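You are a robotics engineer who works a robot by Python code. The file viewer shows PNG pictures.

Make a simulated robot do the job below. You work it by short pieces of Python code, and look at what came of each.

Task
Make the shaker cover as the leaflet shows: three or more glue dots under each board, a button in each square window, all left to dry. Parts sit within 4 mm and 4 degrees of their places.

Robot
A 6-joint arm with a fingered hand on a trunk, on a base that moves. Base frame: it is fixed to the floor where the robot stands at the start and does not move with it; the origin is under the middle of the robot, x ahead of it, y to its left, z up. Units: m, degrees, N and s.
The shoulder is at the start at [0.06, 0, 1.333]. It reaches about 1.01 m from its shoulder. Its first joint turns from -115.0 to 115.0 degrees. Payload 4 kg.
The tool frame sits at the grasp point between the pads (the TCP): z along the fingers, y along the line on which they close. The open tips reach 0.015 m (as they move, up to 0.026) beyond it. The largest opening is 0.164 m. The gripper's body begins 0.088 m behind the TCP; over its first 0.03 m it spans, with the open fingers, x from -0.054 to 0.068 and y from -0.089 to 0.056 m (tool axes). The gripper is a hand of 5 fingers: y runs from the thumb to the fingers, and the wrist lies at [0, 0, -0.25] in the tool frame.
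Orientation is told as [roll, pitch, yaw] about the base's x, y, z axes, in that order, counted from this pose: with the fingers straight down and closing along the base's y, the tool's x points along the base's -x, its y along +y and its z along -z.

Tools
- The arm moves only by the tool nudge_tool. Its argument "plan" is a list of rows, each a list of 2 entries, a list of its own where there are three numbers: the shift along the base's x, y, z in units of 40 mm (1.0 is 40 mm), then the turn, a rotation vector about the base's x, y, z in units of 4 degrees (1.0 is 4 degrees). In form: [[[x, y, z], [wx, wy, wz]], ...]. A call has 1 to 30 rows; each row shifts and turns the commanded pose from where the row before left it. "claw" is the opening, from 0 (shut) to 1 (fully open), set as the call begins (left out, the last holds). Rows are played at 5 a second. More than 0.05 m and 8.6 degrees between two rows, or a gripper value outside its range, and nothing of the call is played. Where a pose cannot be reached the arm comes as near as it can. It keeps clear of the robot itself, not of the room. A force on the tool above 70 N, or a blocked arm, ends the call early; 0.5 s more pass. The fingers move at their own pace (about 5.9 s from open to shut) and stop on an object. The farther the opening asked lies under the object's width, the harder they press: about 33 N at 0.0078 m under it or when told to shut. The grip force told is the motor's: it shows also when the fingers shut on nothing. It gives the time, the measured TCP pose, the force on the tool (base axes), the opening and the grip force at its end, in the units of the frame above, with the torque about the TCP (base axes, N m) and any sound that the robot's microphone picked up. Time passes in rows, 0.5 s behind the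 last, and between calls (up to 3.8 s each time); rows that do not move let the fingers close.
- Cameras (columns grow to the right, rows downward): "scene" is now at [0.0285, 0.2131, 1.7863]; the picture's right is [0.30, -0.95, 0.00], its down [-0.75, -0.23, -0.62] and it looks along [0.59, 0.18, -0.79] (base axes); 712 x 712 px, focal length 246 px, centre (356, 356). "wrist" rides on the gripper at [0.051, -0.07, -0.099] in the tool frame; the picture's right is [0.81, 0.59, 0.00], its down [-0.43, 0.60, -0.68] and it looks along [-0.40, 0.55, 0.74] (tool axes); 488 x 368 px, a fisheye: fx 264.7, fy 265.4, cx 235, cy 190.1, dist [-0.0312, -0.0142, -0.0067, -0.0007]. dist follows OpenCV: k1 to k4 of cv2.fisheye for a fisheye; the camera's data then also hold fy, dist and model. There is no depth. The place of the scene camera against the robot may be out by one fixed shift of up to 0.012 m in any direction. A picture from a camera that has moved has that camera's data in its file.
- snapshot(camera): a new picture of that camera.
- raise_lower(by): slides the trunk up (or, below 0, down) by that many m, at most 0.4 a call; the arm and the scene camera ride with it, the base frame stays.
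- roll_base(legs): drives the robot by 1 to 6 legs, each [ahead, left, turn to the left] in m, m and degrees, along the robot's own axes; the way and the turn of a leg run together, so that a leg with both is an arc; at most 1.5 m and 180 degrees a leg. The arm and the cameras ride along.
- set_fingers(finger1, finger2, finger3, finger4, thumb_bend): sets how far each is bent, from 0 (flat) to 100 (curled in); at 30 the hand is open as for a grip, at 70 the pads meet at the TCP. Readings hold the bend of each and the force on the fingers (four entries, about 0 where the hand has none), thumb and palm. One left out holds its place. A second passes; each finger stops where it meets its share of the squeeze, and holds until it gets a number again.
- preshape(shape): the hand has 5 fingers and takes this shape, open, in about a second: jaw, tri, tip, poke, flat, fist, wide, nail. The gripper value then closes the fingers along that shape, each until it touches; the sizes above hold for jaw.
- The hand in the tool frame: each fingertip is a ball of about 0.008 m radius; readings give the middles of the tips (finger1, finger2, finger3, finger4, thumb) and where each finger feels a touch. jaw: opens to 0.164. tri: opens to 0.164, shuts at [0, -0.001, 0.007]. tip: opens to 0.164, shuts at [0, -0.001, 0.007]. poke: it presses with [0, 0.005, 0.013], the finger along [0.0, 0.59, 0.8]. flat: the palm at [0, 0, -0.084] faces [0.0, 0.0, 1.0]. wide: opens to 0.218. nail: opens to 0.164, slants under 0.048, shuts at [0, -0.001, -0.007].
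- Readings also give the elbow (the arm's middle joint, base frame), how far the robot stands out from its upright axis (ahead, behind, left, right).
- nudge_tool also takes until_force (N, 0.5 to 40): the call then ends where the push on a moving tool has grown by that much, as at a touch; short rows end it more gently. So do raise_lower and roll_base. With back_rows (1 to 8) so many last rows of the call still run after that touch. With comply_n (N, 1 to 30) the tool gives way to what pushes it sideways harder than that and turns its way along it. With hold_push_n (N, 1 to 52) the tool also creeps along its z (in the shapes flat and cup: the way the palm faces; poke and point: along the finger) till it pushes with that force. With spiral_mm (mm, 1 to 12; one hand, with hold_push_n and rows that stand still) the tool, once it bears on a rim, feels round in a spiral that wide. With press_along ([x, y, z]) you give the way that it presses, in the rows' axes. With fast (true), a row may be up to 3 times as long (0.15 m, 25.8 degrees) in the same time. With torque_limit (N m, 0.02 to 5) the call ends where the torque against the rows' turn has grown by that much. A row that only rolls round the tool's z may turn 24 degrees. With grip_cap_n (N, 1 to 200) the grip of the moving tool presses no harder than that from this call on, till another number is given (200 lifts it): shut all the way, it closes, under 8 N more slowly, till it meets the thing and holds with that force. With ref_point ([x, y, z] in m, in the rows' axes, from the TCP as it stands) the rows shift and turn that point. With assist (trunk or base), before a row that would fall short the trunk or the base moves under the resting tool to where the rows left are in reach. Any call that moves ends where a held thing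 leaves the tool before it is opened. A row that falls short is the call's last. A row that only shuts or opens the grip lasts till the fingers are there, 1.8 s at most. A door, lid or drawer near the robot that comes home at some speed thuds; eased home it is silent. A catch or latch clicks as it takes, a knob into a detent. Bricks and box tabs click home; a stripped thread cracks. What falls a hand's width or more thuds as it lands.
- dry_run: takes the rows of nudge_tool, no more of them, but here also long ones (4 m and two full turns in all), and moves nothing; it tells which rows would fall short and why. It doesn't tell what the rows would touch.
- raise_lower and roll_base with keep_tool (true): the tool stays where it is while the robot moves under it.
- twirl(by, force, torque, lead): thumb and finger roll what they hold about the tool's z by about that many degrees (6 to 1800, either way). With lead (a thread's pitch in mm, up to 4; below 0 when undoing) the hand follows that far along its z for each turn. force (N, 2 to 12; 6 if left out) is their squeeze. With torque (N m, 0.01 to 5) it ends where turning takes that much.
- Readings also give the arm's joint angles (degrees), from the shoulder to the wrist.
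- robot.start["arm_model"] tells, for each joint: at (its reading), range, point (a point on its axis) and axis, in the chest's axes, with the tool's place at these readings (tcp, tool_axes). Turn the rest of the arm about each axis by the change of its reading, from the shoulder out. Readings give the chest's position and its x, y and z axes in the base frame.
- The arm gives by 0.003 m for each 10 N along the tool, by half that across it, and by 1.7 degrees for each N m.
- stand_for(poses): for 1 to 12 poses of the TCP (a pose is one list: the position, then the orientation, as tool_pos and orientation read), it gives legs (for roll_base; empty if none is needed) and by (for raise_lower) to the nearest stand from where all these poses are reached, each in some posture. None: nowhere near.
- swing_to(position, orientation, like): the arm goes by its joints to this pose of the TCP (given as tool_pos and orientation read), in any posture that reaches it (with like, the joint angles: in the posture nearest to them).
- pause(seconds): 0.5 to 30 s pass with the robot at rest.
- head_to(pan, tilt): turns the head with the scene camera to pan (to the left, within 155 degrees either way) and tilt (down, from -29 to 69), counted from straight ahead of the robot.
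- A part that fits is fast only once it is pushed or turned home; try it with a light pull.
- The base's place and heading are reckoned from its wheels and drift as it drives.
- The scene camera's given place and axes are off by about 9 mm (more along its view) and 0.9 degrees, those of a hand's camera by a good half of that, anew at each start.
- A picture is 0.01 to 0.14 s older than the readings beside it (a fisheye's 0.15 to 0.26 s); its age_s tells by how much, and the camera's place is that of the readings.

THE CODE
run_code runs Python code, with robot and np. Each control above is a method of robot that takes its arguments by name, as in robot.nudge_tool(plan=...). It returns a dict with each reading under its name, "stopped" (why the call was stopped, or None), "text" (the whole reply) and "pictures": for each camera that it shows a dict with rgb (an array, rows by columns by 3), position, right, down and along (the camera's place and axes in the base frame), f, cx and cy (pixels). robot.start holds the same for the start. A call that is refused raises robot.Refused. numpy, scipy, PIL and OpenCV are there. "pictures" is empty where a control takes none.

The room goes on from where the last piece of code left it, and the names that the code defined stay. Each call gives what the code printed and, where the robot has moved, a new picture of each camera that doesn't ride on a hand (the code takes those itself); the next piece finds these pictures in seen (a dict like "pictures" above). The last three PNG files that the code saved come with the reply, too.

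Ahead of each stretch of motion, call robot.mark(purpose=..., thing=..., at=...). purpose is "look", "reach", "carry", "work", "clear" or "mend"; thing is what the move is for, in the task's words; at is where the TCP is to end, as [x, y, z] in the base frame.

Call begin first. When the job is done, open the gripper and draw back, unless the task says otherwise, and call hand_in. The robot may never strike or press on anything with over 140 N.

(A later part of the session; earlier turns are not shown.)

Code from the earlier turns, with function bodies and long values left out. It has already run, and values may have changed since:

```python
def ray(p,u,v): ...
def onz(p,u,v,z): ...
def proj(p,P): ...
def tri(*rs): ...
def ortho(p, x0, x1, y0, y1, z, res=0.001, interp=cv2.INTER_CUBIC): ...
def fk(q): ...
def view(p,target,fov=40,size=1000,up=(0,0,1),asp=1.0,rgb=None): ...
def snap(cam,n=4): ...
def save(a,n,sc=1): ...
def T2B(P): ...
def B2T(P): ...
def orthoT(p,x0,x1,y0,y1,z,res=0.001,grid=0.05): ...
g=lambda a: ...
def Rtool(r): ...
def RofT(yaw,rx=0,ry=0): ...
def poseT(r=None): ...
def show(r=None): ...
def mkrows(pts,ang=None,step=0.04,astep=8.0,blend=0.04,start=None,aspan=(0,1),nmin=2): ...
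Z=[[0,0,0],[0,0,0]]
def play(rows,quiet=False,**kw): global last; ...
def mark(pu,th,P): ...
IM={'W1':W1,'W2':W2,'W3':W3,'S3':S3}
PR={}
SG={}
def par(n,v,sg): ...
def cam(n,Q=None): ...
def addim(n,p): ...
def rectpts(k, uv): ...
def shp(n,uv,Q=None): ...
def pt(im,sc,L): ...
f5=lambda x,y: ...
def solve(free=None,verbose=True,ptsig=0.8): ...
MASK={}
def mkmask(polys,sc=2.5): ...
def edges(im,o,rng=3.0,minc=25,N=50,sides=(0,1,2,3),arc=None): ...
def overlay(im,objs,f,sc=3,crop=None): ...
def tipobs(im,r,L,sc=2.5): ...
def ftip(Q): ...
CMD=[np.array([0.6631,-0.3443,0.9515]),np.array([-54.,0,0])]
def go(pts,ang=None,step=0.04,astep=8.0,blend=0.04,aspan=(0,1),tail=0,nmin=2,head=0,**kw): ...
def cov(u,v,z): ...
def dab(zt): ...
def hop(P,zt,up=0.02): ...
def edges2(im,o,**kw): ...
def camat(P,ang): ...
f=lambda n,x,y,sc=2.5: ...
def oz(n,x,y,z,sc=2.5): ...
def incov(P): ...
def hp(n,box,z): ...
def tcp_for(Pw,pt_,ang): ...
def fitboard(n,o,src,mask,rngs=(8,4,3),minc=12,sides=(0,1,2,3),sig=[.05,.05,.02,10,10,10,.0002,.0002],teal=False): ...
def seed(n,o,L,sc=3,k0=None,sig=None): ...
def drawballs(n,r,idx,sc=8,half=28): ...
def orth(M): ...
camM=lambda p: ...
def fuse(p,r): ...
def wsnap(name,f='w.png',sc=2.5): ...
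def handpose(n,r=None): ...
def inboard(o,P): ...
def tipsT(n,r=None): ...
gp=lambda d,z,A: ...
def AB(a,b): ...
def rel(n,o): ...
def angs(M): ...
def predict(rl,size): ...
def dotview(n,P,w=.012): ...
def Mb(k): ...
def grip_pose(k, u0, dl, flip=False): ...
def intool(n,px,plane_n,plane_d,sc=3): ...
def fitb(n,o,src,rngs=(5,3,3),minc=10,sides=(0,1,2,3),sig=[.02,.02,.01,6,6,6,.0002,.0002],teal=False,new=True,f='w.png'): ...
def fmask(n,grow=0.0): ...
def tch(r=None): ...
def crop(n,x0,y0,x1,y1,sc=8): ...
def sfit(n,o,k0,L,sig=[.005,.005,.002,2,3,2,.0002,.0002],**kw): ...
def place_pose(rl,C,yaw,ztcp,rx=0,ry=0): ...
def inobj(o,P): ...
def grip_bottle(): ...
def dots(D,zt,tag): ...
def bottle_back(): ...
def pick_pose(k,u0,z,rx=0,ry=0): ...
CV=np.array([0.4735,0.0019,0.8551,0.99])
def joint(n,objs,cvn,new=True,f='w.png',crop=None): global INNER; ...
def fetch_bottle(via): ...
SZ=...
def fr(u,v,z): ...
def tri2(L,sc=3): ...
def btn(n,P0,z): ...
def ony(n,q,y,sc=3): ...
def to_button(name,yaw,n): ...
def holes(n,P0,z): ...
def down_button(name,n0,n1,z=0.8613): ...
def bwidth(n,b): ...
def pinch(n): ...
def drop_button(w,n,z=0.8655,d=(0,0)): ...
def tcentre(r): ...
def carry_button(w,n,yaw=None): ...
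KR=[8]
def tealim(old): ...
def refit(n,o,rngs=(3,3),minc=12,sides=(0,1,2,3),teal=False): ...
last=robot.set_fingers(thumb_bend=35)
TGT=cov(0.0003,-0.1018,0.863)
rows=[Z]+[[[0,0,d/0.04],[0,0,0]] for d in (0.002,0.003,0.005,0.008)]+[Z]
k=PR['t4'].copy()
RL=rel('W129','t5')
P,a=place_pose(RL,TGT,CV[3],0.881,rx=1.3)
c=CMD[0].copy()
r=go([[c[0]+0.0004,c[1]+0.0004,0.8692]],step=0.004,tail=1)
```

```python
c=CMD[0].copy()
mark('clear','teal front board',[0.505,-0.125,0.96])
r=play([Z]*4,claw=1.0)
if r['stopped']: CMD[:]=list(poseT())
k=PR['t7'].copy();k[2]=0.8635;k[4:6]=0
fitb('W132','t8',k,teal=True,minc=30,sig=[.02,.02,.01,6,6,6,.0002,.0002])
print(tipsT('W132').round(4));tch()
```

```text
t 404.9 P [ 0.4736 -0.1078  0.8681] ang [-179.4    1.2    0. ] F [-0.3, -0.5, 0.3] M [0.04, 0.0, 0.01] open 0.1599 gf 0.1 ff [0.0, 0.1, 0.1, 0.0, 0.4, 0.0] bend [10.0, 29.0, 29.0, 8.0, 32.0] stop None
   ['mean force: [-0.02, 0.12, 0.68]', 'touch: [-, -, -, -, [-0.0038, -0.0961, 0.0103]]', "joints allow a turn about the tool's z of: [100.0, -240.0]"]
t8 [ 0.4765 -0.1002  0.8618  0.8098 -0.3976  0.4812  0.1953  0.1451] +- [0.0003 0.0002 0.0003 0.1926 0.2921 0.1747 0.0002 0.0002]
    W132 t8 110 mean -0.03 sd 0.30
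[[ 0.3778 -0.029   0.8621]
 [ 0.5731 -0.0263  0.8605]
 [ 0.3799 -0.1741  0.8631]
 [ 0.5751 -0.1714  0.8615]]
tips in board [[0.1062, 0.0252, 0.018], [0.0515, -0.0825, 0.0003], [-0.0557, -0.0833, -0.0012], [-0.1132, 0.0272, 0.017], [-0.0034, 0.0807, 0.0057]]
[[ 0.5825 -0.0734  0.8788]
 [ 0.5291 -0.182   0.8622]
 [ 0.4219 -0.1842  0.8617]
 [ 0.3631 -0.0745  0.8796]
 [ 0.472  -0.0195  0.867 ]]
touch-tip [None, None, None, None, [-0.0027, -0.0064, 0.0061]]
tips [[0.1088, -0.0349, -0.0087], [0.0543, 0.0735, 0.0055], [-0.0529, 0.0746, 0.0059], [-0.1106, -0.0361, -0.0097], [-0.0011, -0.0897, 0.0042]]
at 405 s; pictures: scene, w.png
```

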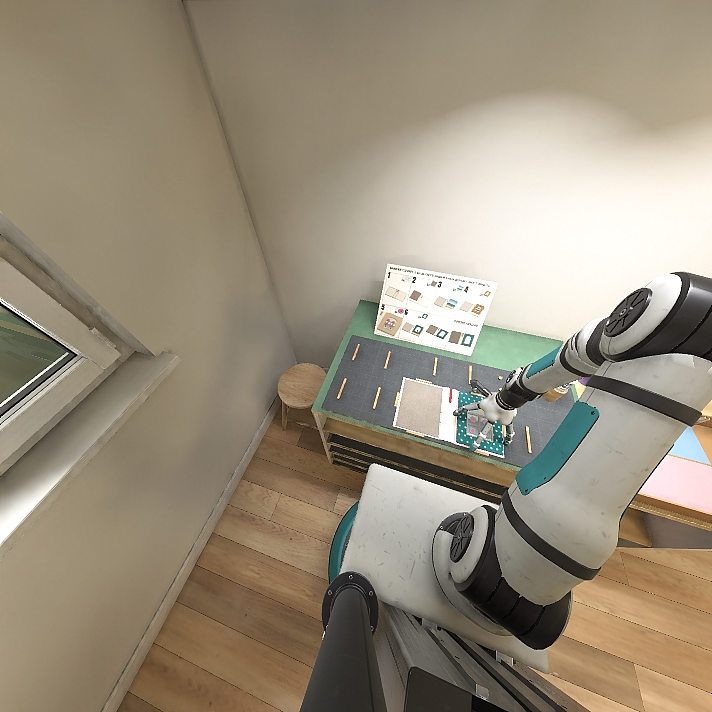

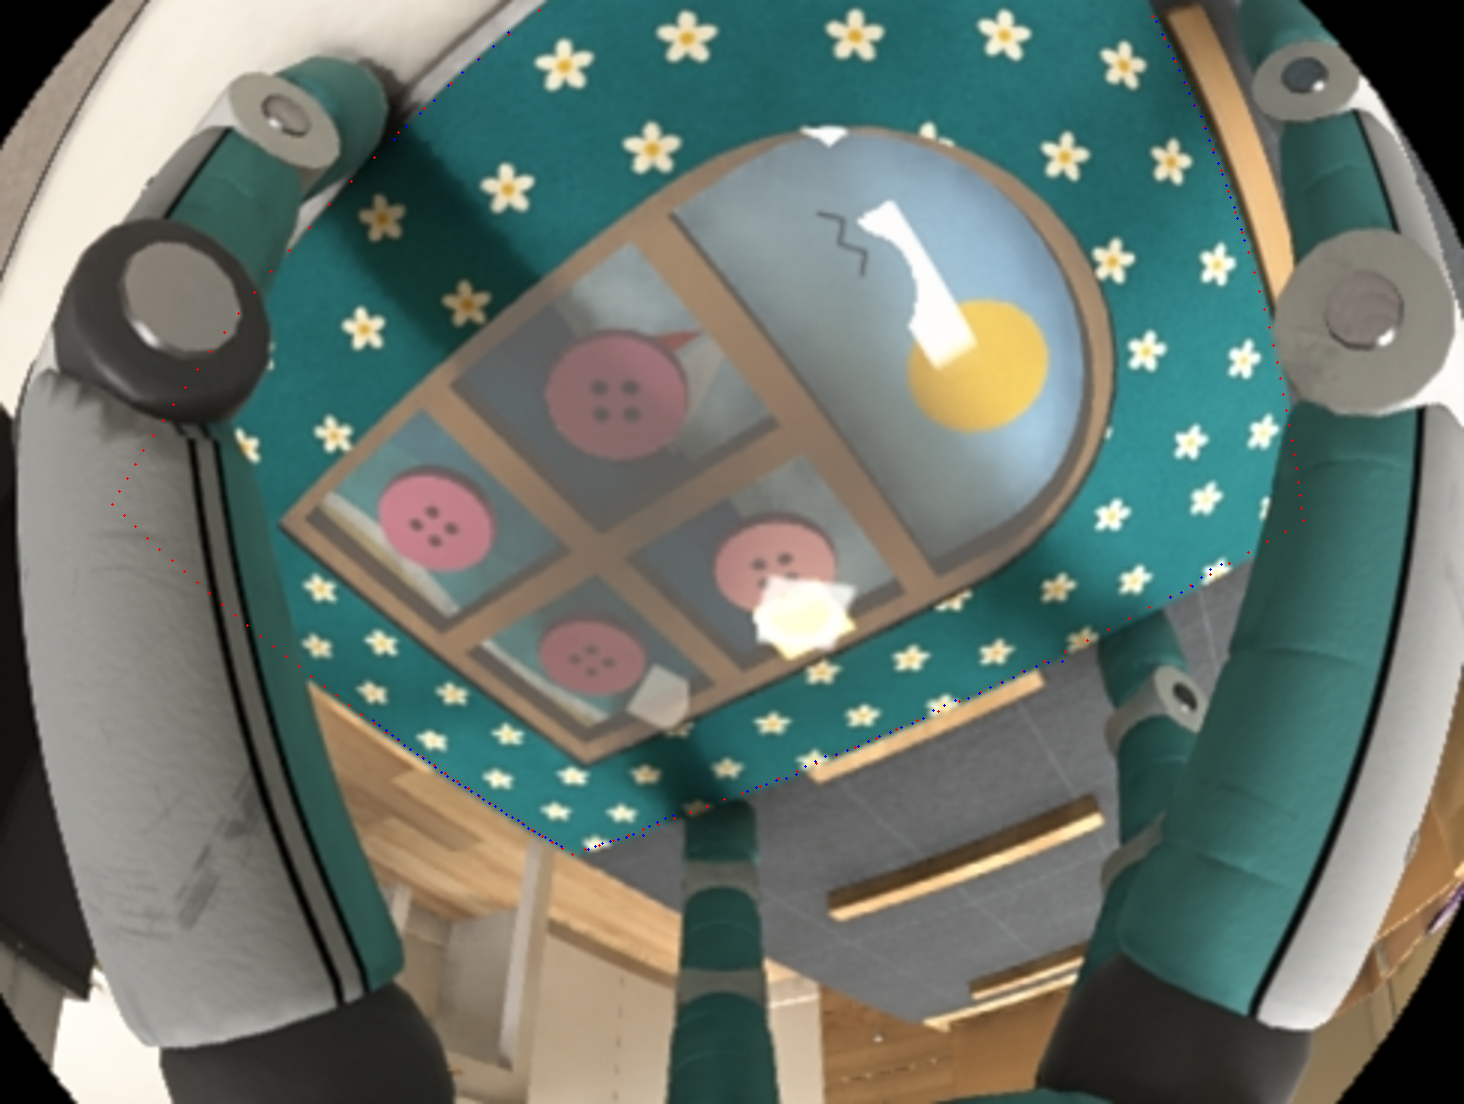

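```python
t_placed=last['clock']
c=CMD[0].copy()
mark('clear','teal front board',[0.485,-0.10,0.975])
r=go([[c[0],c[1],0.905],[0.485,-0.10,0.975]],ang=[-180,0,0],step=0.025,blend=0.02,aspan=(0.4,1),tail=2)
k=PR['t8'].copy();k[2]=0.863;k[4:6]=0
KR[0]=9;INNER=False
fitb('W133','t9',k,teal=True,minc=30,sig=[.02,.02,.002,6,.1,.1,.0002,.0002],f=None)
def jointT(n,o,cvn):
    global INNER
    par(cvn,PR['cover'].copy(),[.002,.002,.0003,.5,.02,.02,.0005,.0005]);SG['e'+n]=(np.zeros(6),np.array([.0005,.0005,.0015,.3,.3,.3]))
    INNER=False
    for i,rg in enumerate((2.2,1.8,1.5)):
        edges(n,cvn,rng=rg,minc=40,N=80)
        p=IM[n];old=p['rgb'];p['rgb']=tealim(old)
        try: edges(n,o,rng=rg+1,minc=30,N=70)
        finally: p['rgb']=old
        solve([cvn,'e'+n,o],verbose=2 if i==2 else 0)
    print(o,'in cover',inobj(cvn,PR[o][:3]).round(4),'dyaw',round(PR[o][3]-PR[cvn][3],2))
    overlay(n,[o,cvn],'w.png')
jointT('W133','t9','cv6')
save(IM['W133']['rgb'],'raw.png',3)
```

```text
t 406.8 P [ 0.485  -0.0995  0.9745] ang [-179.8    0.2   -0.1] F [0.5, -0.5, 0.2] M [0.03, 0.03, -0.01] open 0.1637 gf 0.1 ff [0.0, 0.0, 0.0, 0.1, 0.0, 0.0] bend [29.0, 30.0, 30.0, 30.0, 29.0] stop None
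   ['mean force: [0.09, 0.26, -0.2]', "joints allow a turn about the tool's z of: [90.0, -250.0]"]
t9 [ 0.4759 -0.1005  0.8616  1.2088 -0.0363  0.0041  0.1954  0.145 ] +- [0.0001 0.0001 0.0002 0.0832 0.0917 0.0902 0.0002 0.0002]
    W133 t9 229 mean -0.01 sd 0.33
[[ 0.3767 -0.03    0.8616]
 [ 0.572  -0.0259  0.8616]
 [ 0.3798 -0.175   0.8617]
 [ 0.5751 -0.1709  0.8617]]
tips in board [[0.0964, 0.0262, 0.1084], [0.0613, -0.0736, 0.1066], [-0.0448, -0.0729, 0.1062], [-0.077, 0.0293, 0.1072], [0.0112, 0.0894, 0.1078]]
cv6 [0.4735 0.002  0.8551 1.1718 0.0006 0.0011 0.2054 0.3598] +- [0.0011 0.0012 0.0003 0.2901 0.02   0.02   0.0005 0.0005]
eW133 [ 0.     -0.      0.0006  0.1242 -0.0028 -0.0643] +- [0.0005 0.0005 0.0011 0.1766 0.1619 0.2616]
t9 [ 0.476  -0.1     0.862   1.1488 -0.0171  0.0019  0.1954  0.145 ] +- [0.0009 0.0008 0.0011 0.2736 0.0959 0.0952 0.0002 0.0002]
    W133 t9 229 mean -0.02 sd 0.32
    W133 cv6 22 mean -0.01 sd 0.10
t9 in cover [ 0.0004 -0.102 ] dyaw -0.02
at 407 s; pictures: scene, w.png, raw.png
```

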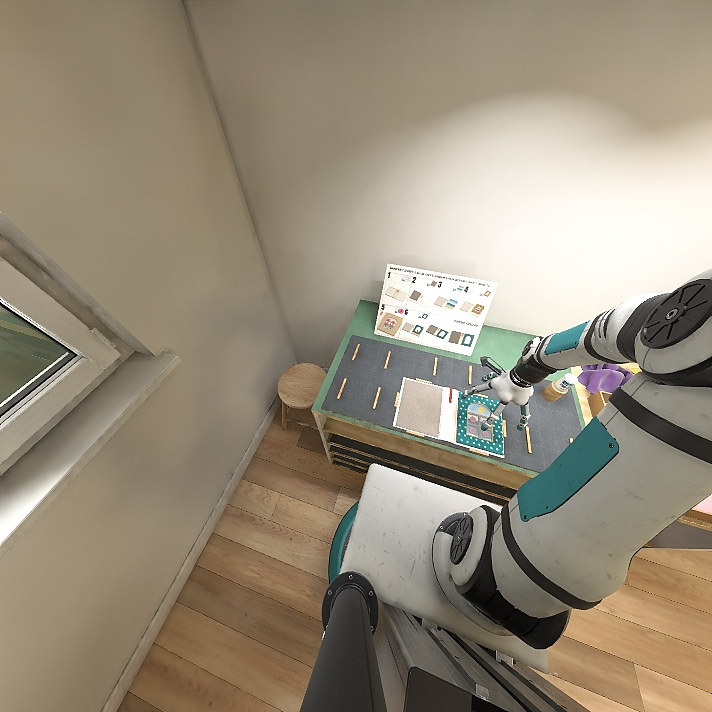

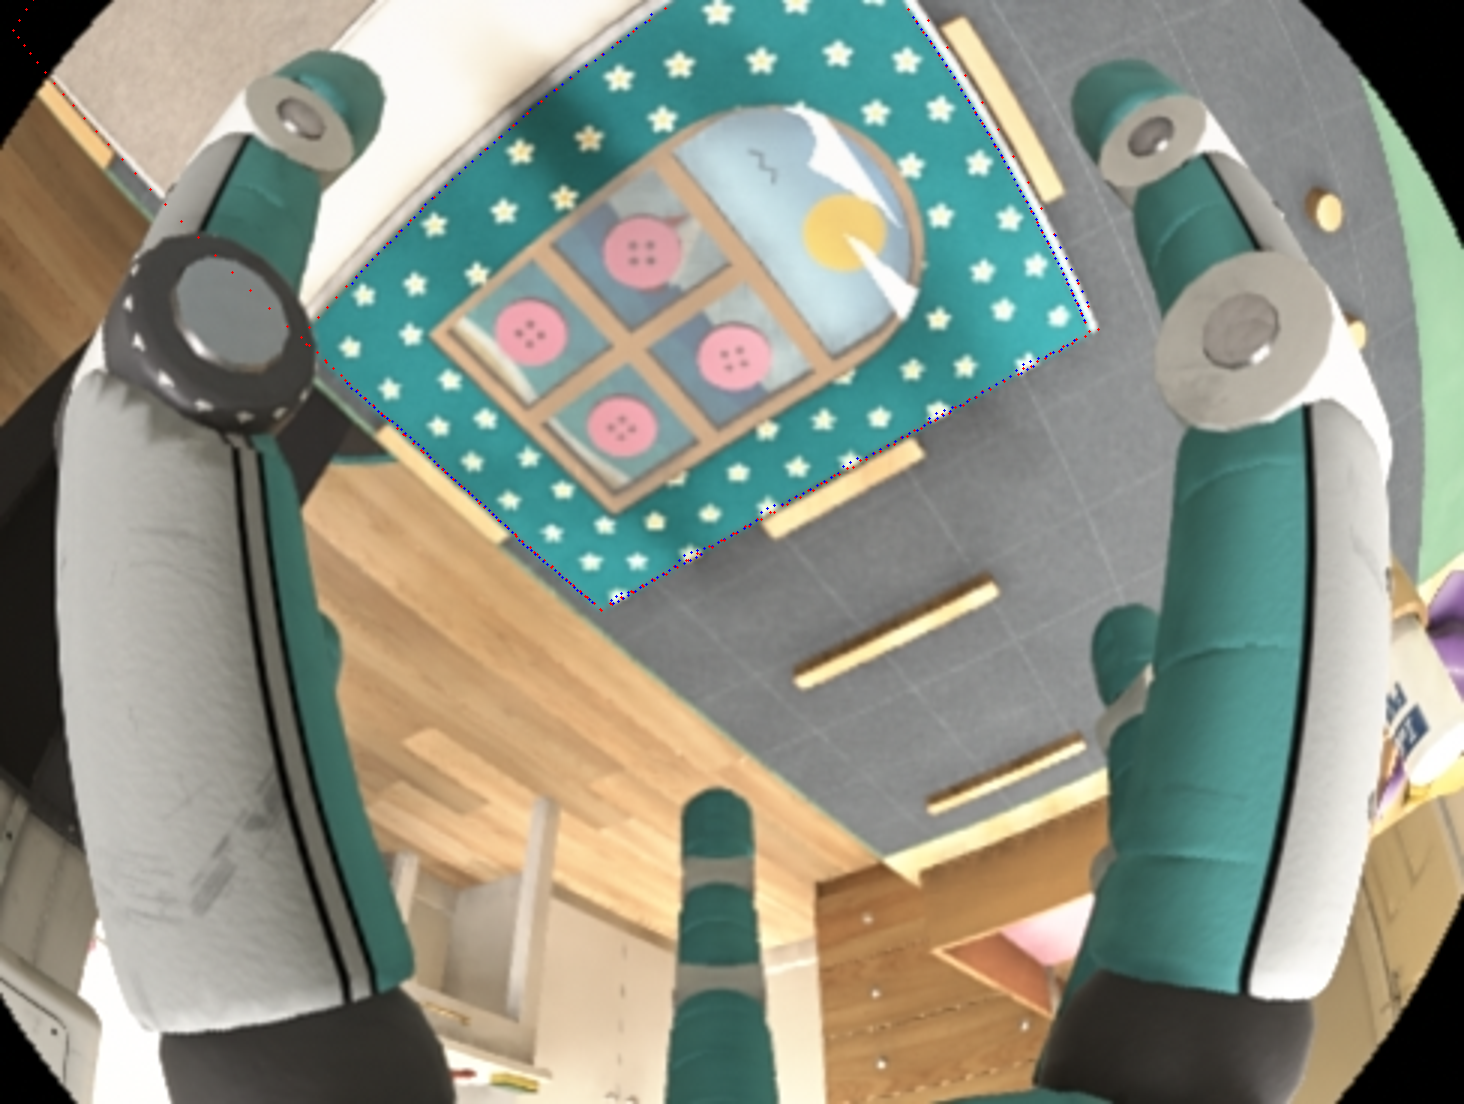

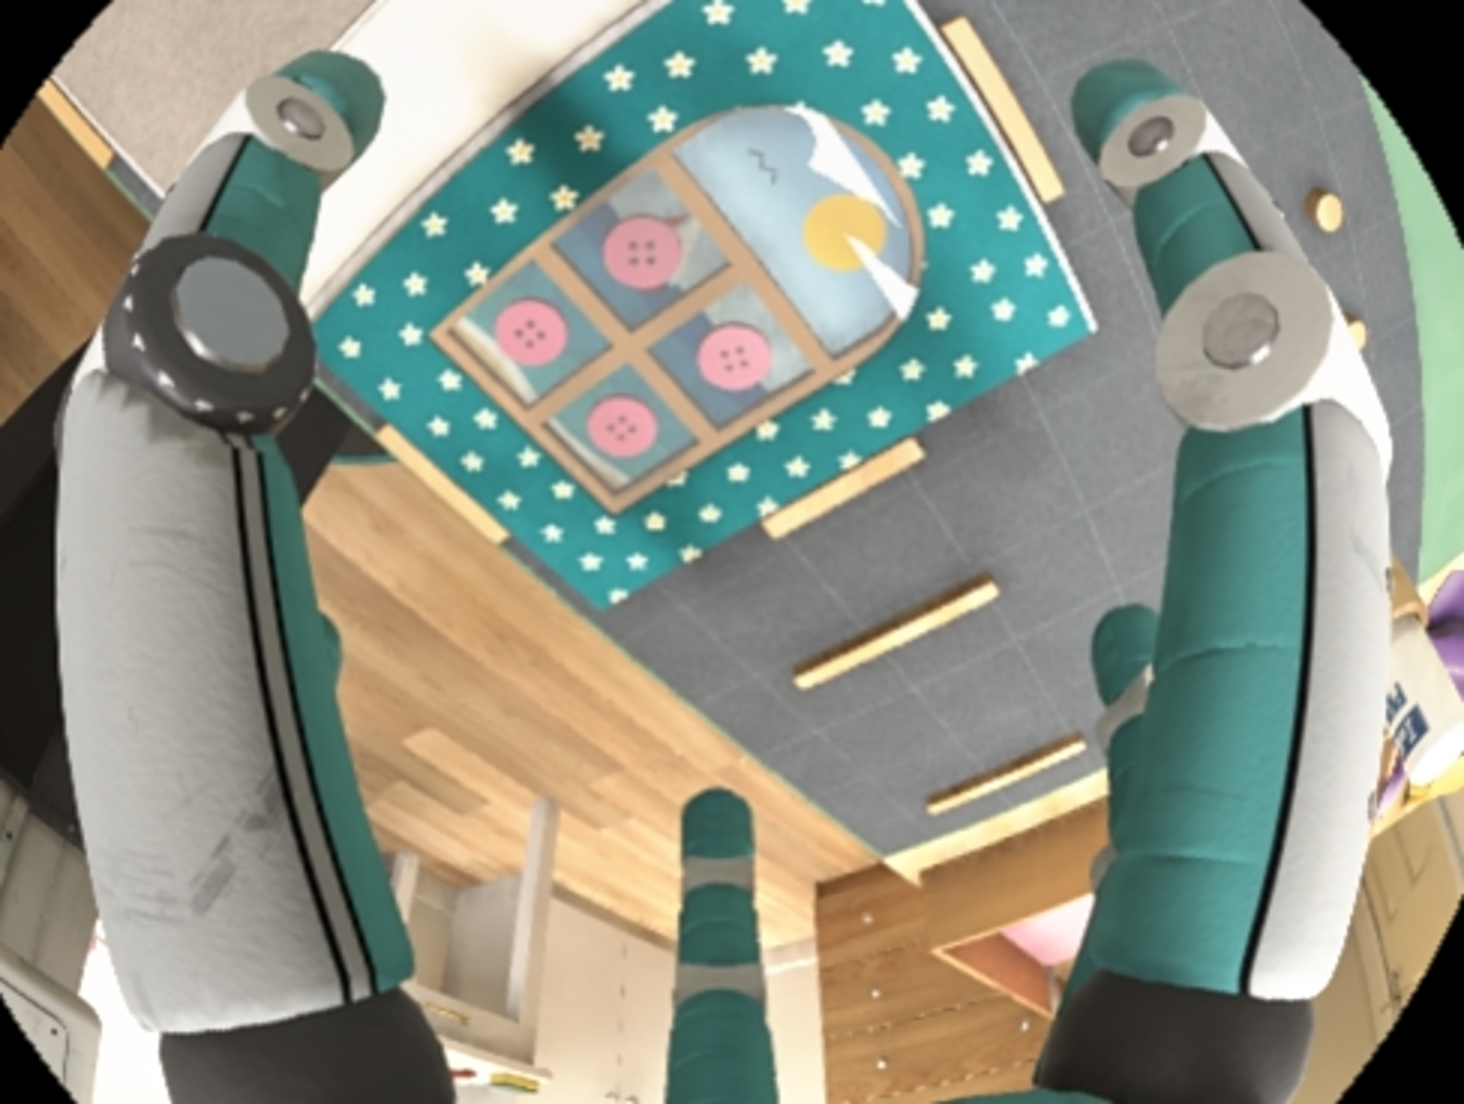

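```python
mark('clear','shaker cover',[0.50,-0.13,1.075])
r=go([[0.50,-0.13,1.075]],step=0.035,tail=1)
p=snap('scene',4);addim('S134',p)
save(orthoT(cam('S134'),0.34,0.62,-0.22,0.22,0.858,0.0004),'o.png',1.2)
save(crop('S134',368,255,505,365,9),'l.png')
p=wsnap('W134',f=None);addim('W134',p);save(p['rgb'],'raw.png',2.5)
```

```text
t 408.2 P [ 0.4972 -0.1325  1.0741] ang [-179.8    0.2   -0.2] F [-0.5, 0.2, -0.3] M [0.0, 0.03, 0.01] open 0.1637 gf 0.1 ff [0.0, 0.0, 0.0, 0.0, 0.1, 0.1] bend [30.0, 30.0, 30.0, 30.0, 29.0] stop None
   ["joints allow a turn about the tool's z of: [100.0, -240.0]"]
at 408 s; pictures: scene, o.png, l.png, raw.png
```

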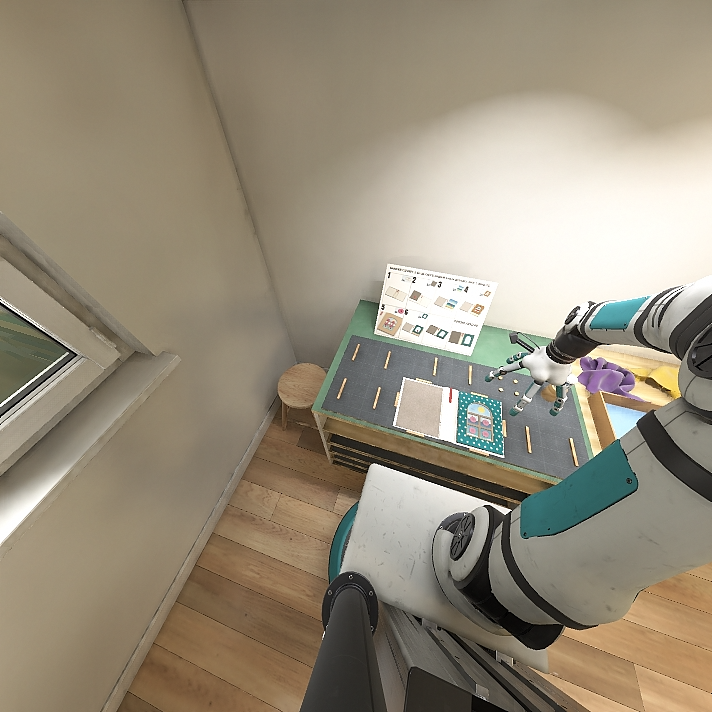

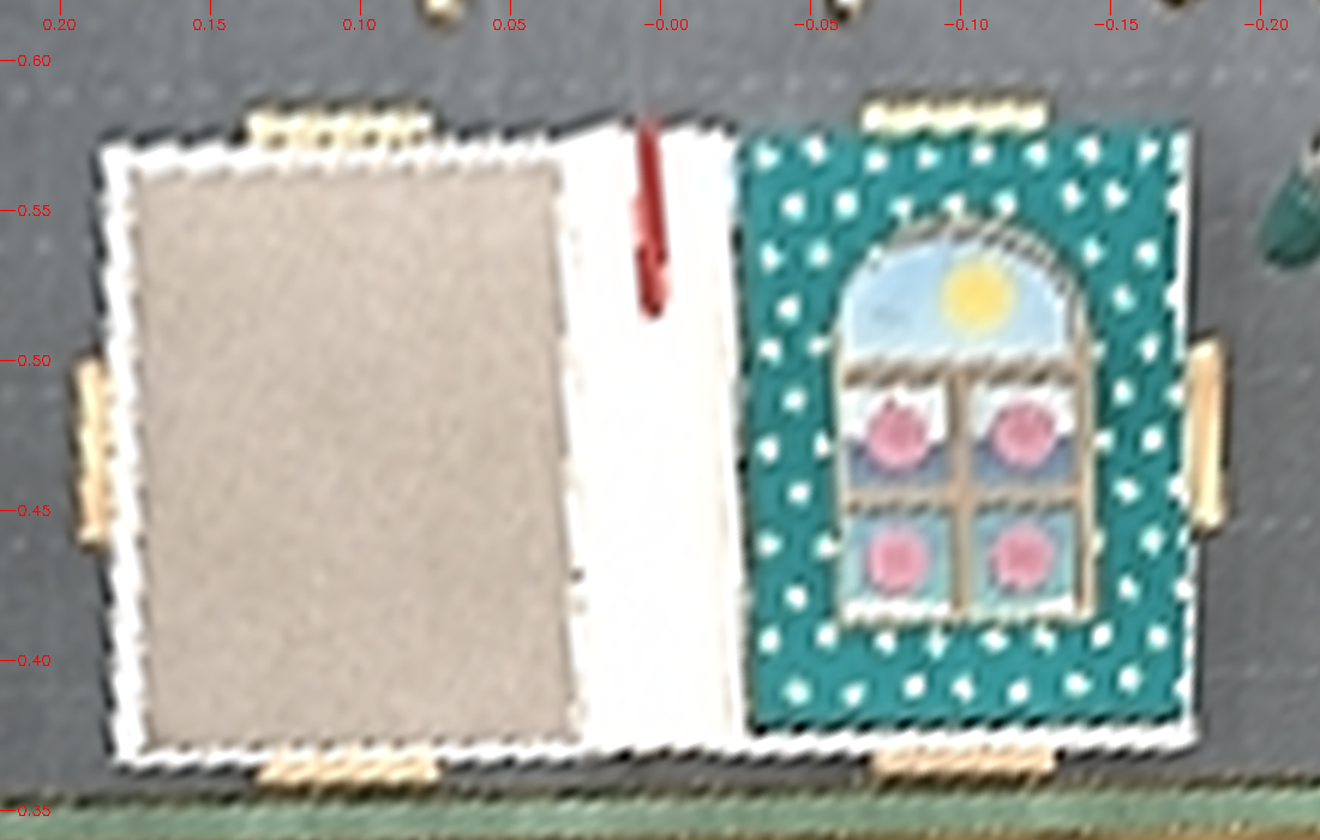

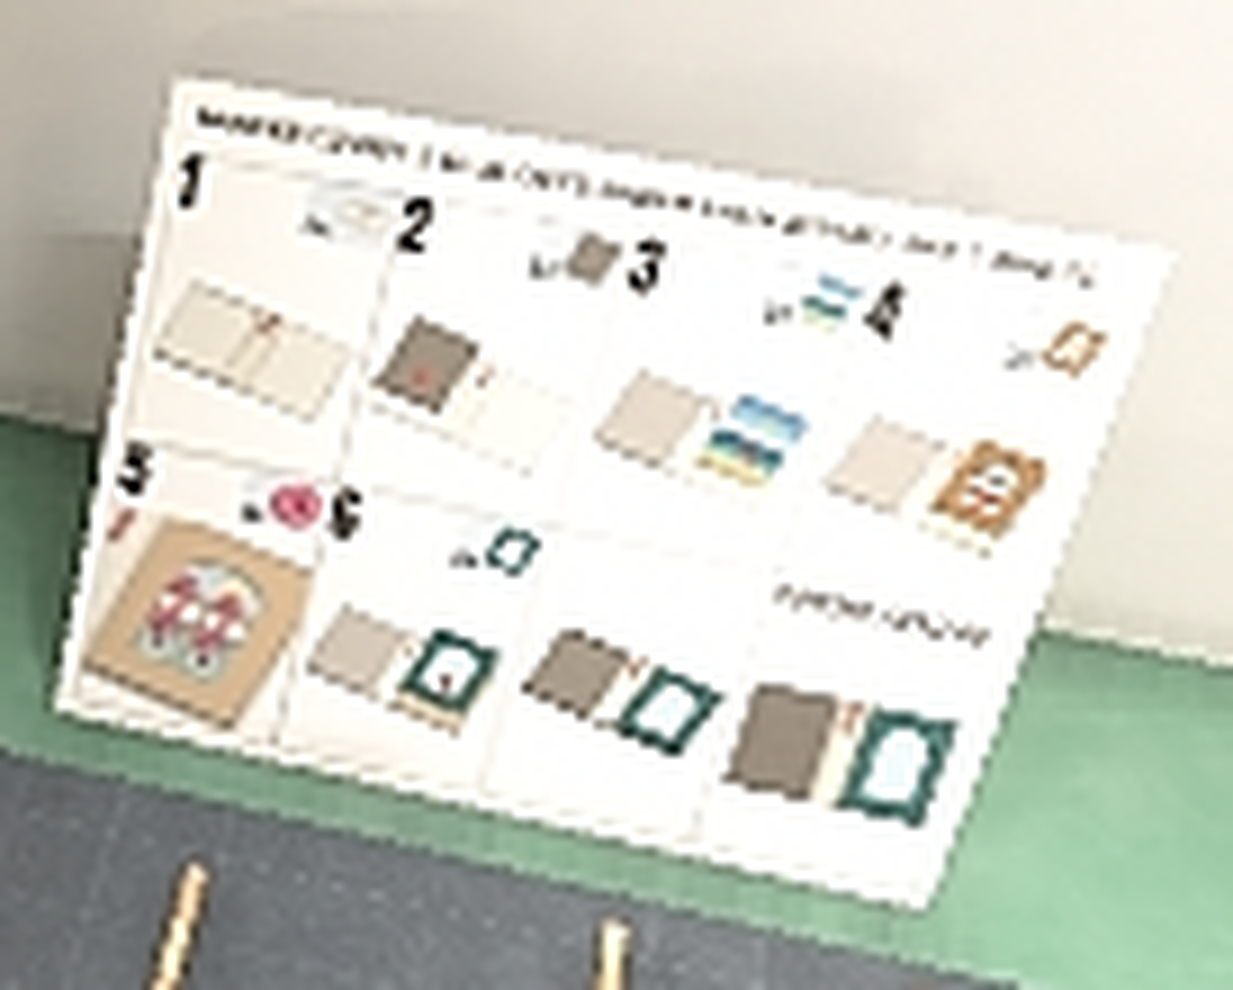

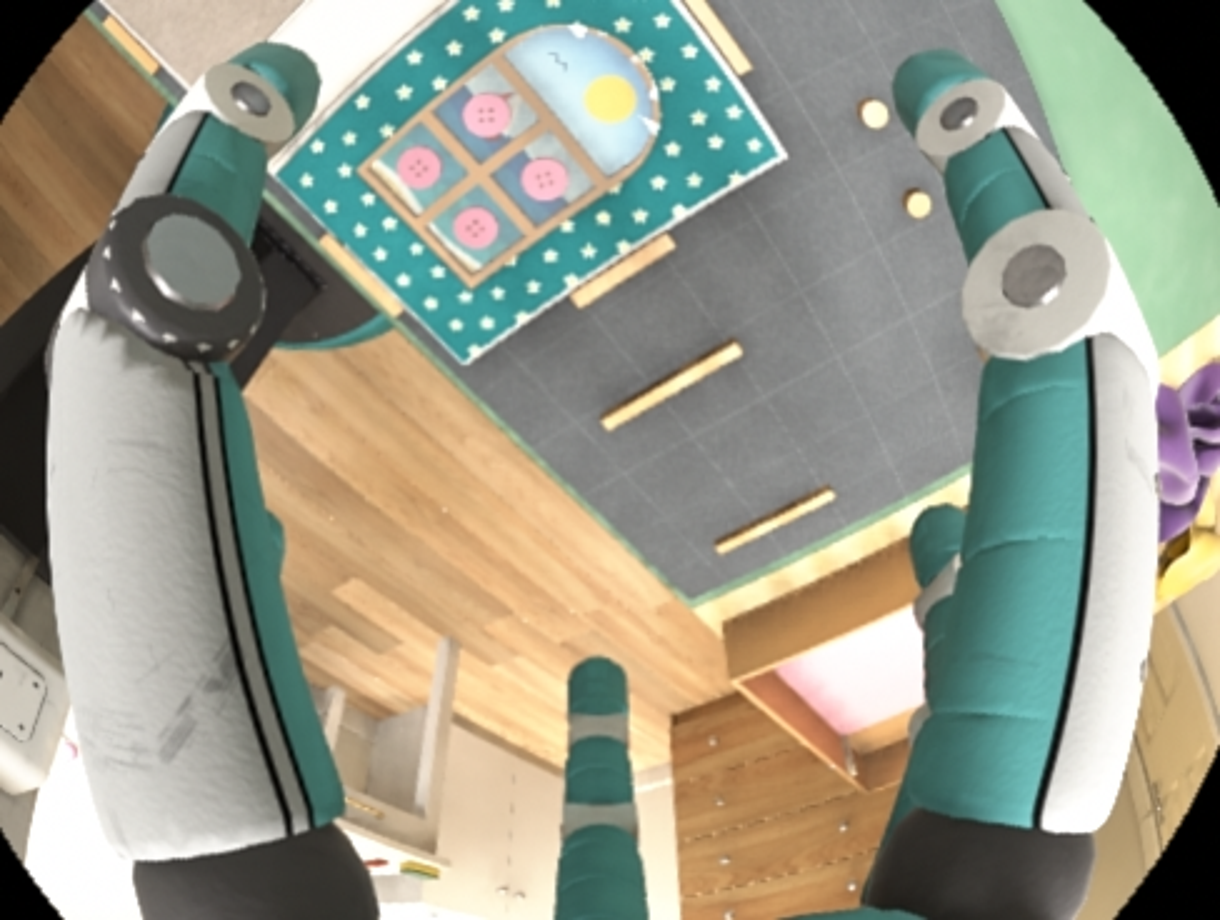

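```python
for i in range(3):
    last=robot.pause(seconds=25)
show();print('dry for',last['clock']-t_placed)
KR[0]=6;INNER=False
fitb('W135','t10',PR['t9'],teal=True,minc=30,sig=[.02,.02,.002,6,.1,.1,.0002,.0002],f=None)
jointT('W135','t10','cv7')
p=snap('scene',4);addim('S135',p)
o=orthoT(cam('S135'),0.34,0.62,-0.22,0.22,0.856,0.0004,grid=0)
save(o,'o.png',1.2)
try:
    MASK.pop('S135',None)
    par('cv8',PR['cover'].copy(),[.003,.003,.0003,.5,.02,.02,.002,.002]);par('g60',PR['g52'].copy(),[.004,.004,.0002,1,.02,.02,.002,.002])
    for rg in (2,1.5,1.2):
        INNER=False;edges('S135','cv8',rng=rg,minc=40,N=80)
        INNER=True;edges('S135','g60',rng=rg*0.7,minc=12,N=70)
        solve(['cv8','g60'],verbose=0)
    solve(['cv8','g60'],verbose=2)
    print('grey in cover',inobj('cv8',PR['g60'][:3]).round(4),PR['g60'][3]-PR['cv8'][3])
except Exception as e: print('err',e)
```

```text
t 483.2 P [ 0.4978 -0.1316  1.0737] ang [-179.8    0.2   -0.1] F [0.6, -0.5, 0.1] M [-0.01, 0.01, 0.02] open 0.1637 gf 0.1 ff [0.0, 0.1, 0.0, 0.0, 0.0, 0.1] bend [30.0, 30.0, 30.0, 30.0, 29.0] stop None
   ['mean force: [-0.03, 0.01, 0.08]']
dry for 78.30000000000001
t10 [ 0.4759 -0.0997  0.8586  1.2629  0.001  -0.0097  0.1955  0.1447] +- [0.0001 0.0001 0.0004 0.1016 0.0971 0.0979 0.0002 0.0002]
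    W135 t10 208 mean -0.01 sd 0.15
[[ 0.3766 -0.0295  0.8586]
 [ 0.5721 -0.0252  0.8587]
 [ 0.3798 -0.1742  0.8586]
 [ 0.5752 -0.1699  0.8587]]
tips in board [[0.108, -0.0077, 0.2098], [0.0735, -0.107, 0.2093], [-0.0326, -0.1062, 0.209], [-0.0646, -0.004, 0.2102], [0.0237, 0.056, 0.2108]]
cv7 [ 0.4738  0.0023  0.8552  1.0481 -0.0008  0.0017  0.2057  0.3598] +- [0.0013 0.0012 0.0003 0.2638 0.02   0.02   0.0004 0.0005]
eW135 [-0.     -0.     -0.0001 -0.0101 -0.025  -0.0026] +- [0.0005 0.0005 0.0009 0.1774 0.1979 0.2556]
t10 [ 0.476  -0.0998  0.8585  1.2536  0.0007 -0.0104  0.1955  0.1447] +- [0.0012 0.0011 0.0009 0.2761 0.0977 0.0983 0.0002 0.0002]
    W135 t10 208 mean -0.01 sd 0.15
    W135 cv7 71 mean -0.02 sd 0.11
t10 in cover [ 0.0003 -0.1021] dyaw 0.21
cv8 [0.472  0.0028 0.8551 0.8443 0.0014 0.0008 0.2055 0.3611] +- [0.0004 0.0003 0.0003 0.1351 0.02   0.02   0.0008 0.0005]
g60 [ 0.4686  0.103   0.8571  1.4466  0.0055 -0.0044  0.1961  0.1437] +- [0.0003 0.0002 0.0002 0.19   0.02   0.02   0.0005 0.0004]
    S135 cv8 157 mean -0.02 sd 0.21
    S135 g60 273 mean -0.01 sd 0.25
grey in cover [-0.002   0.1002] 0.6023224846989867
at 483 s; pictures: scene, w.png, o.png
```

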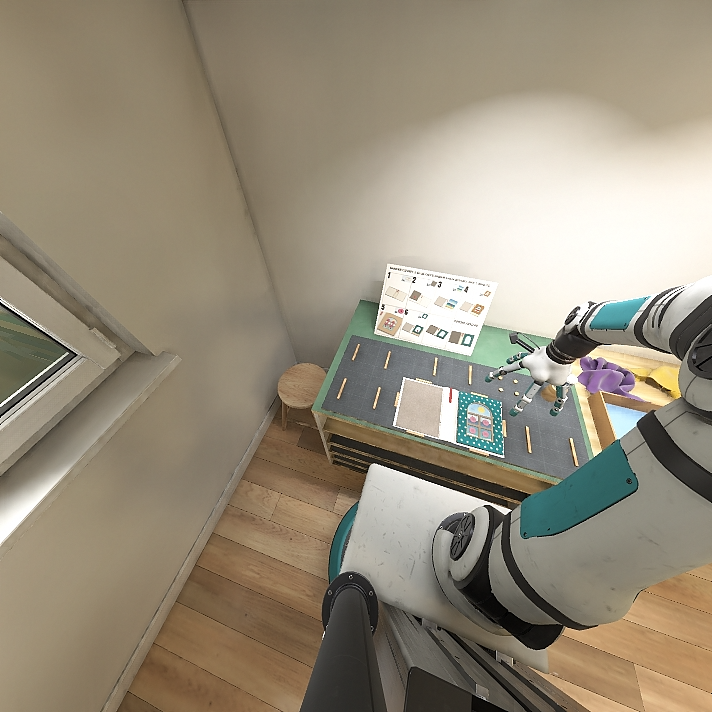

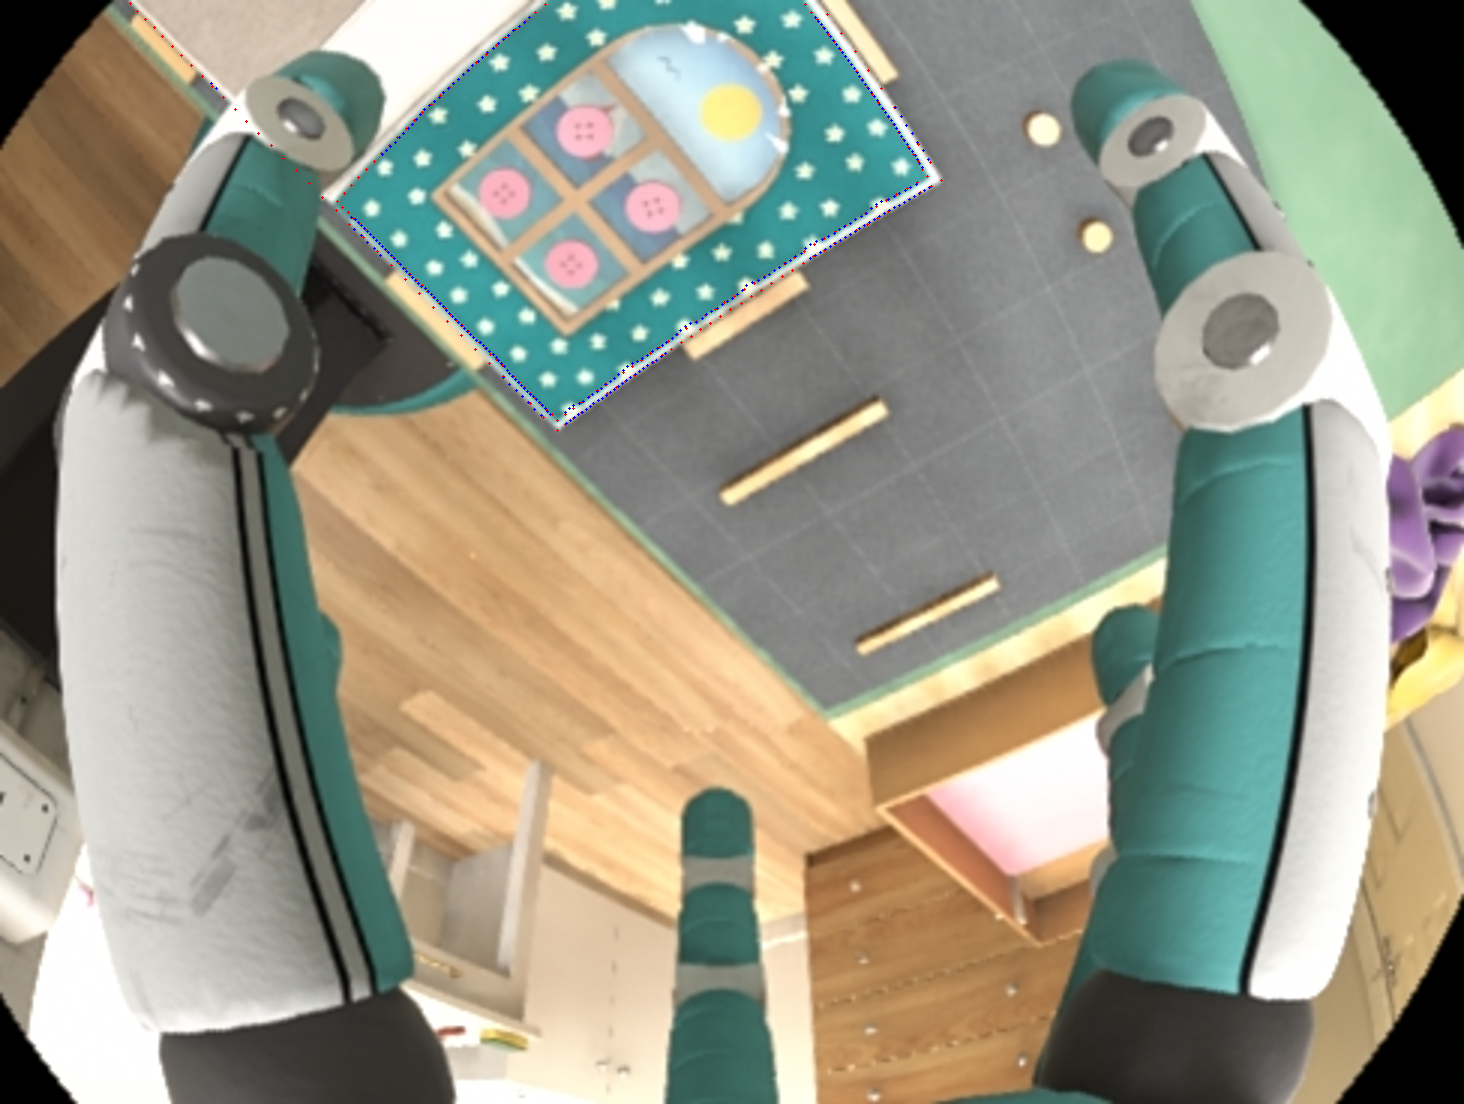

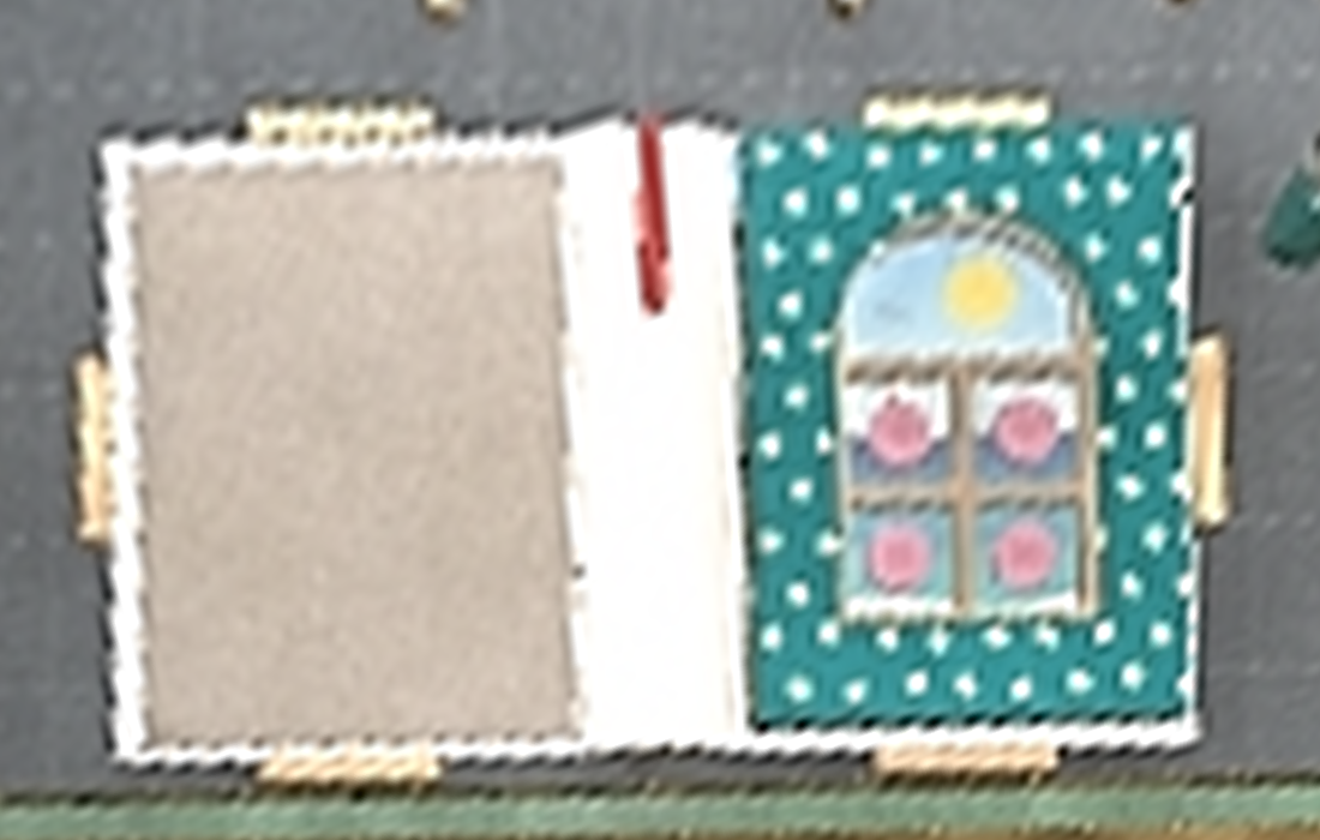

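Request:
hand_in()

```text
Handed in.
```

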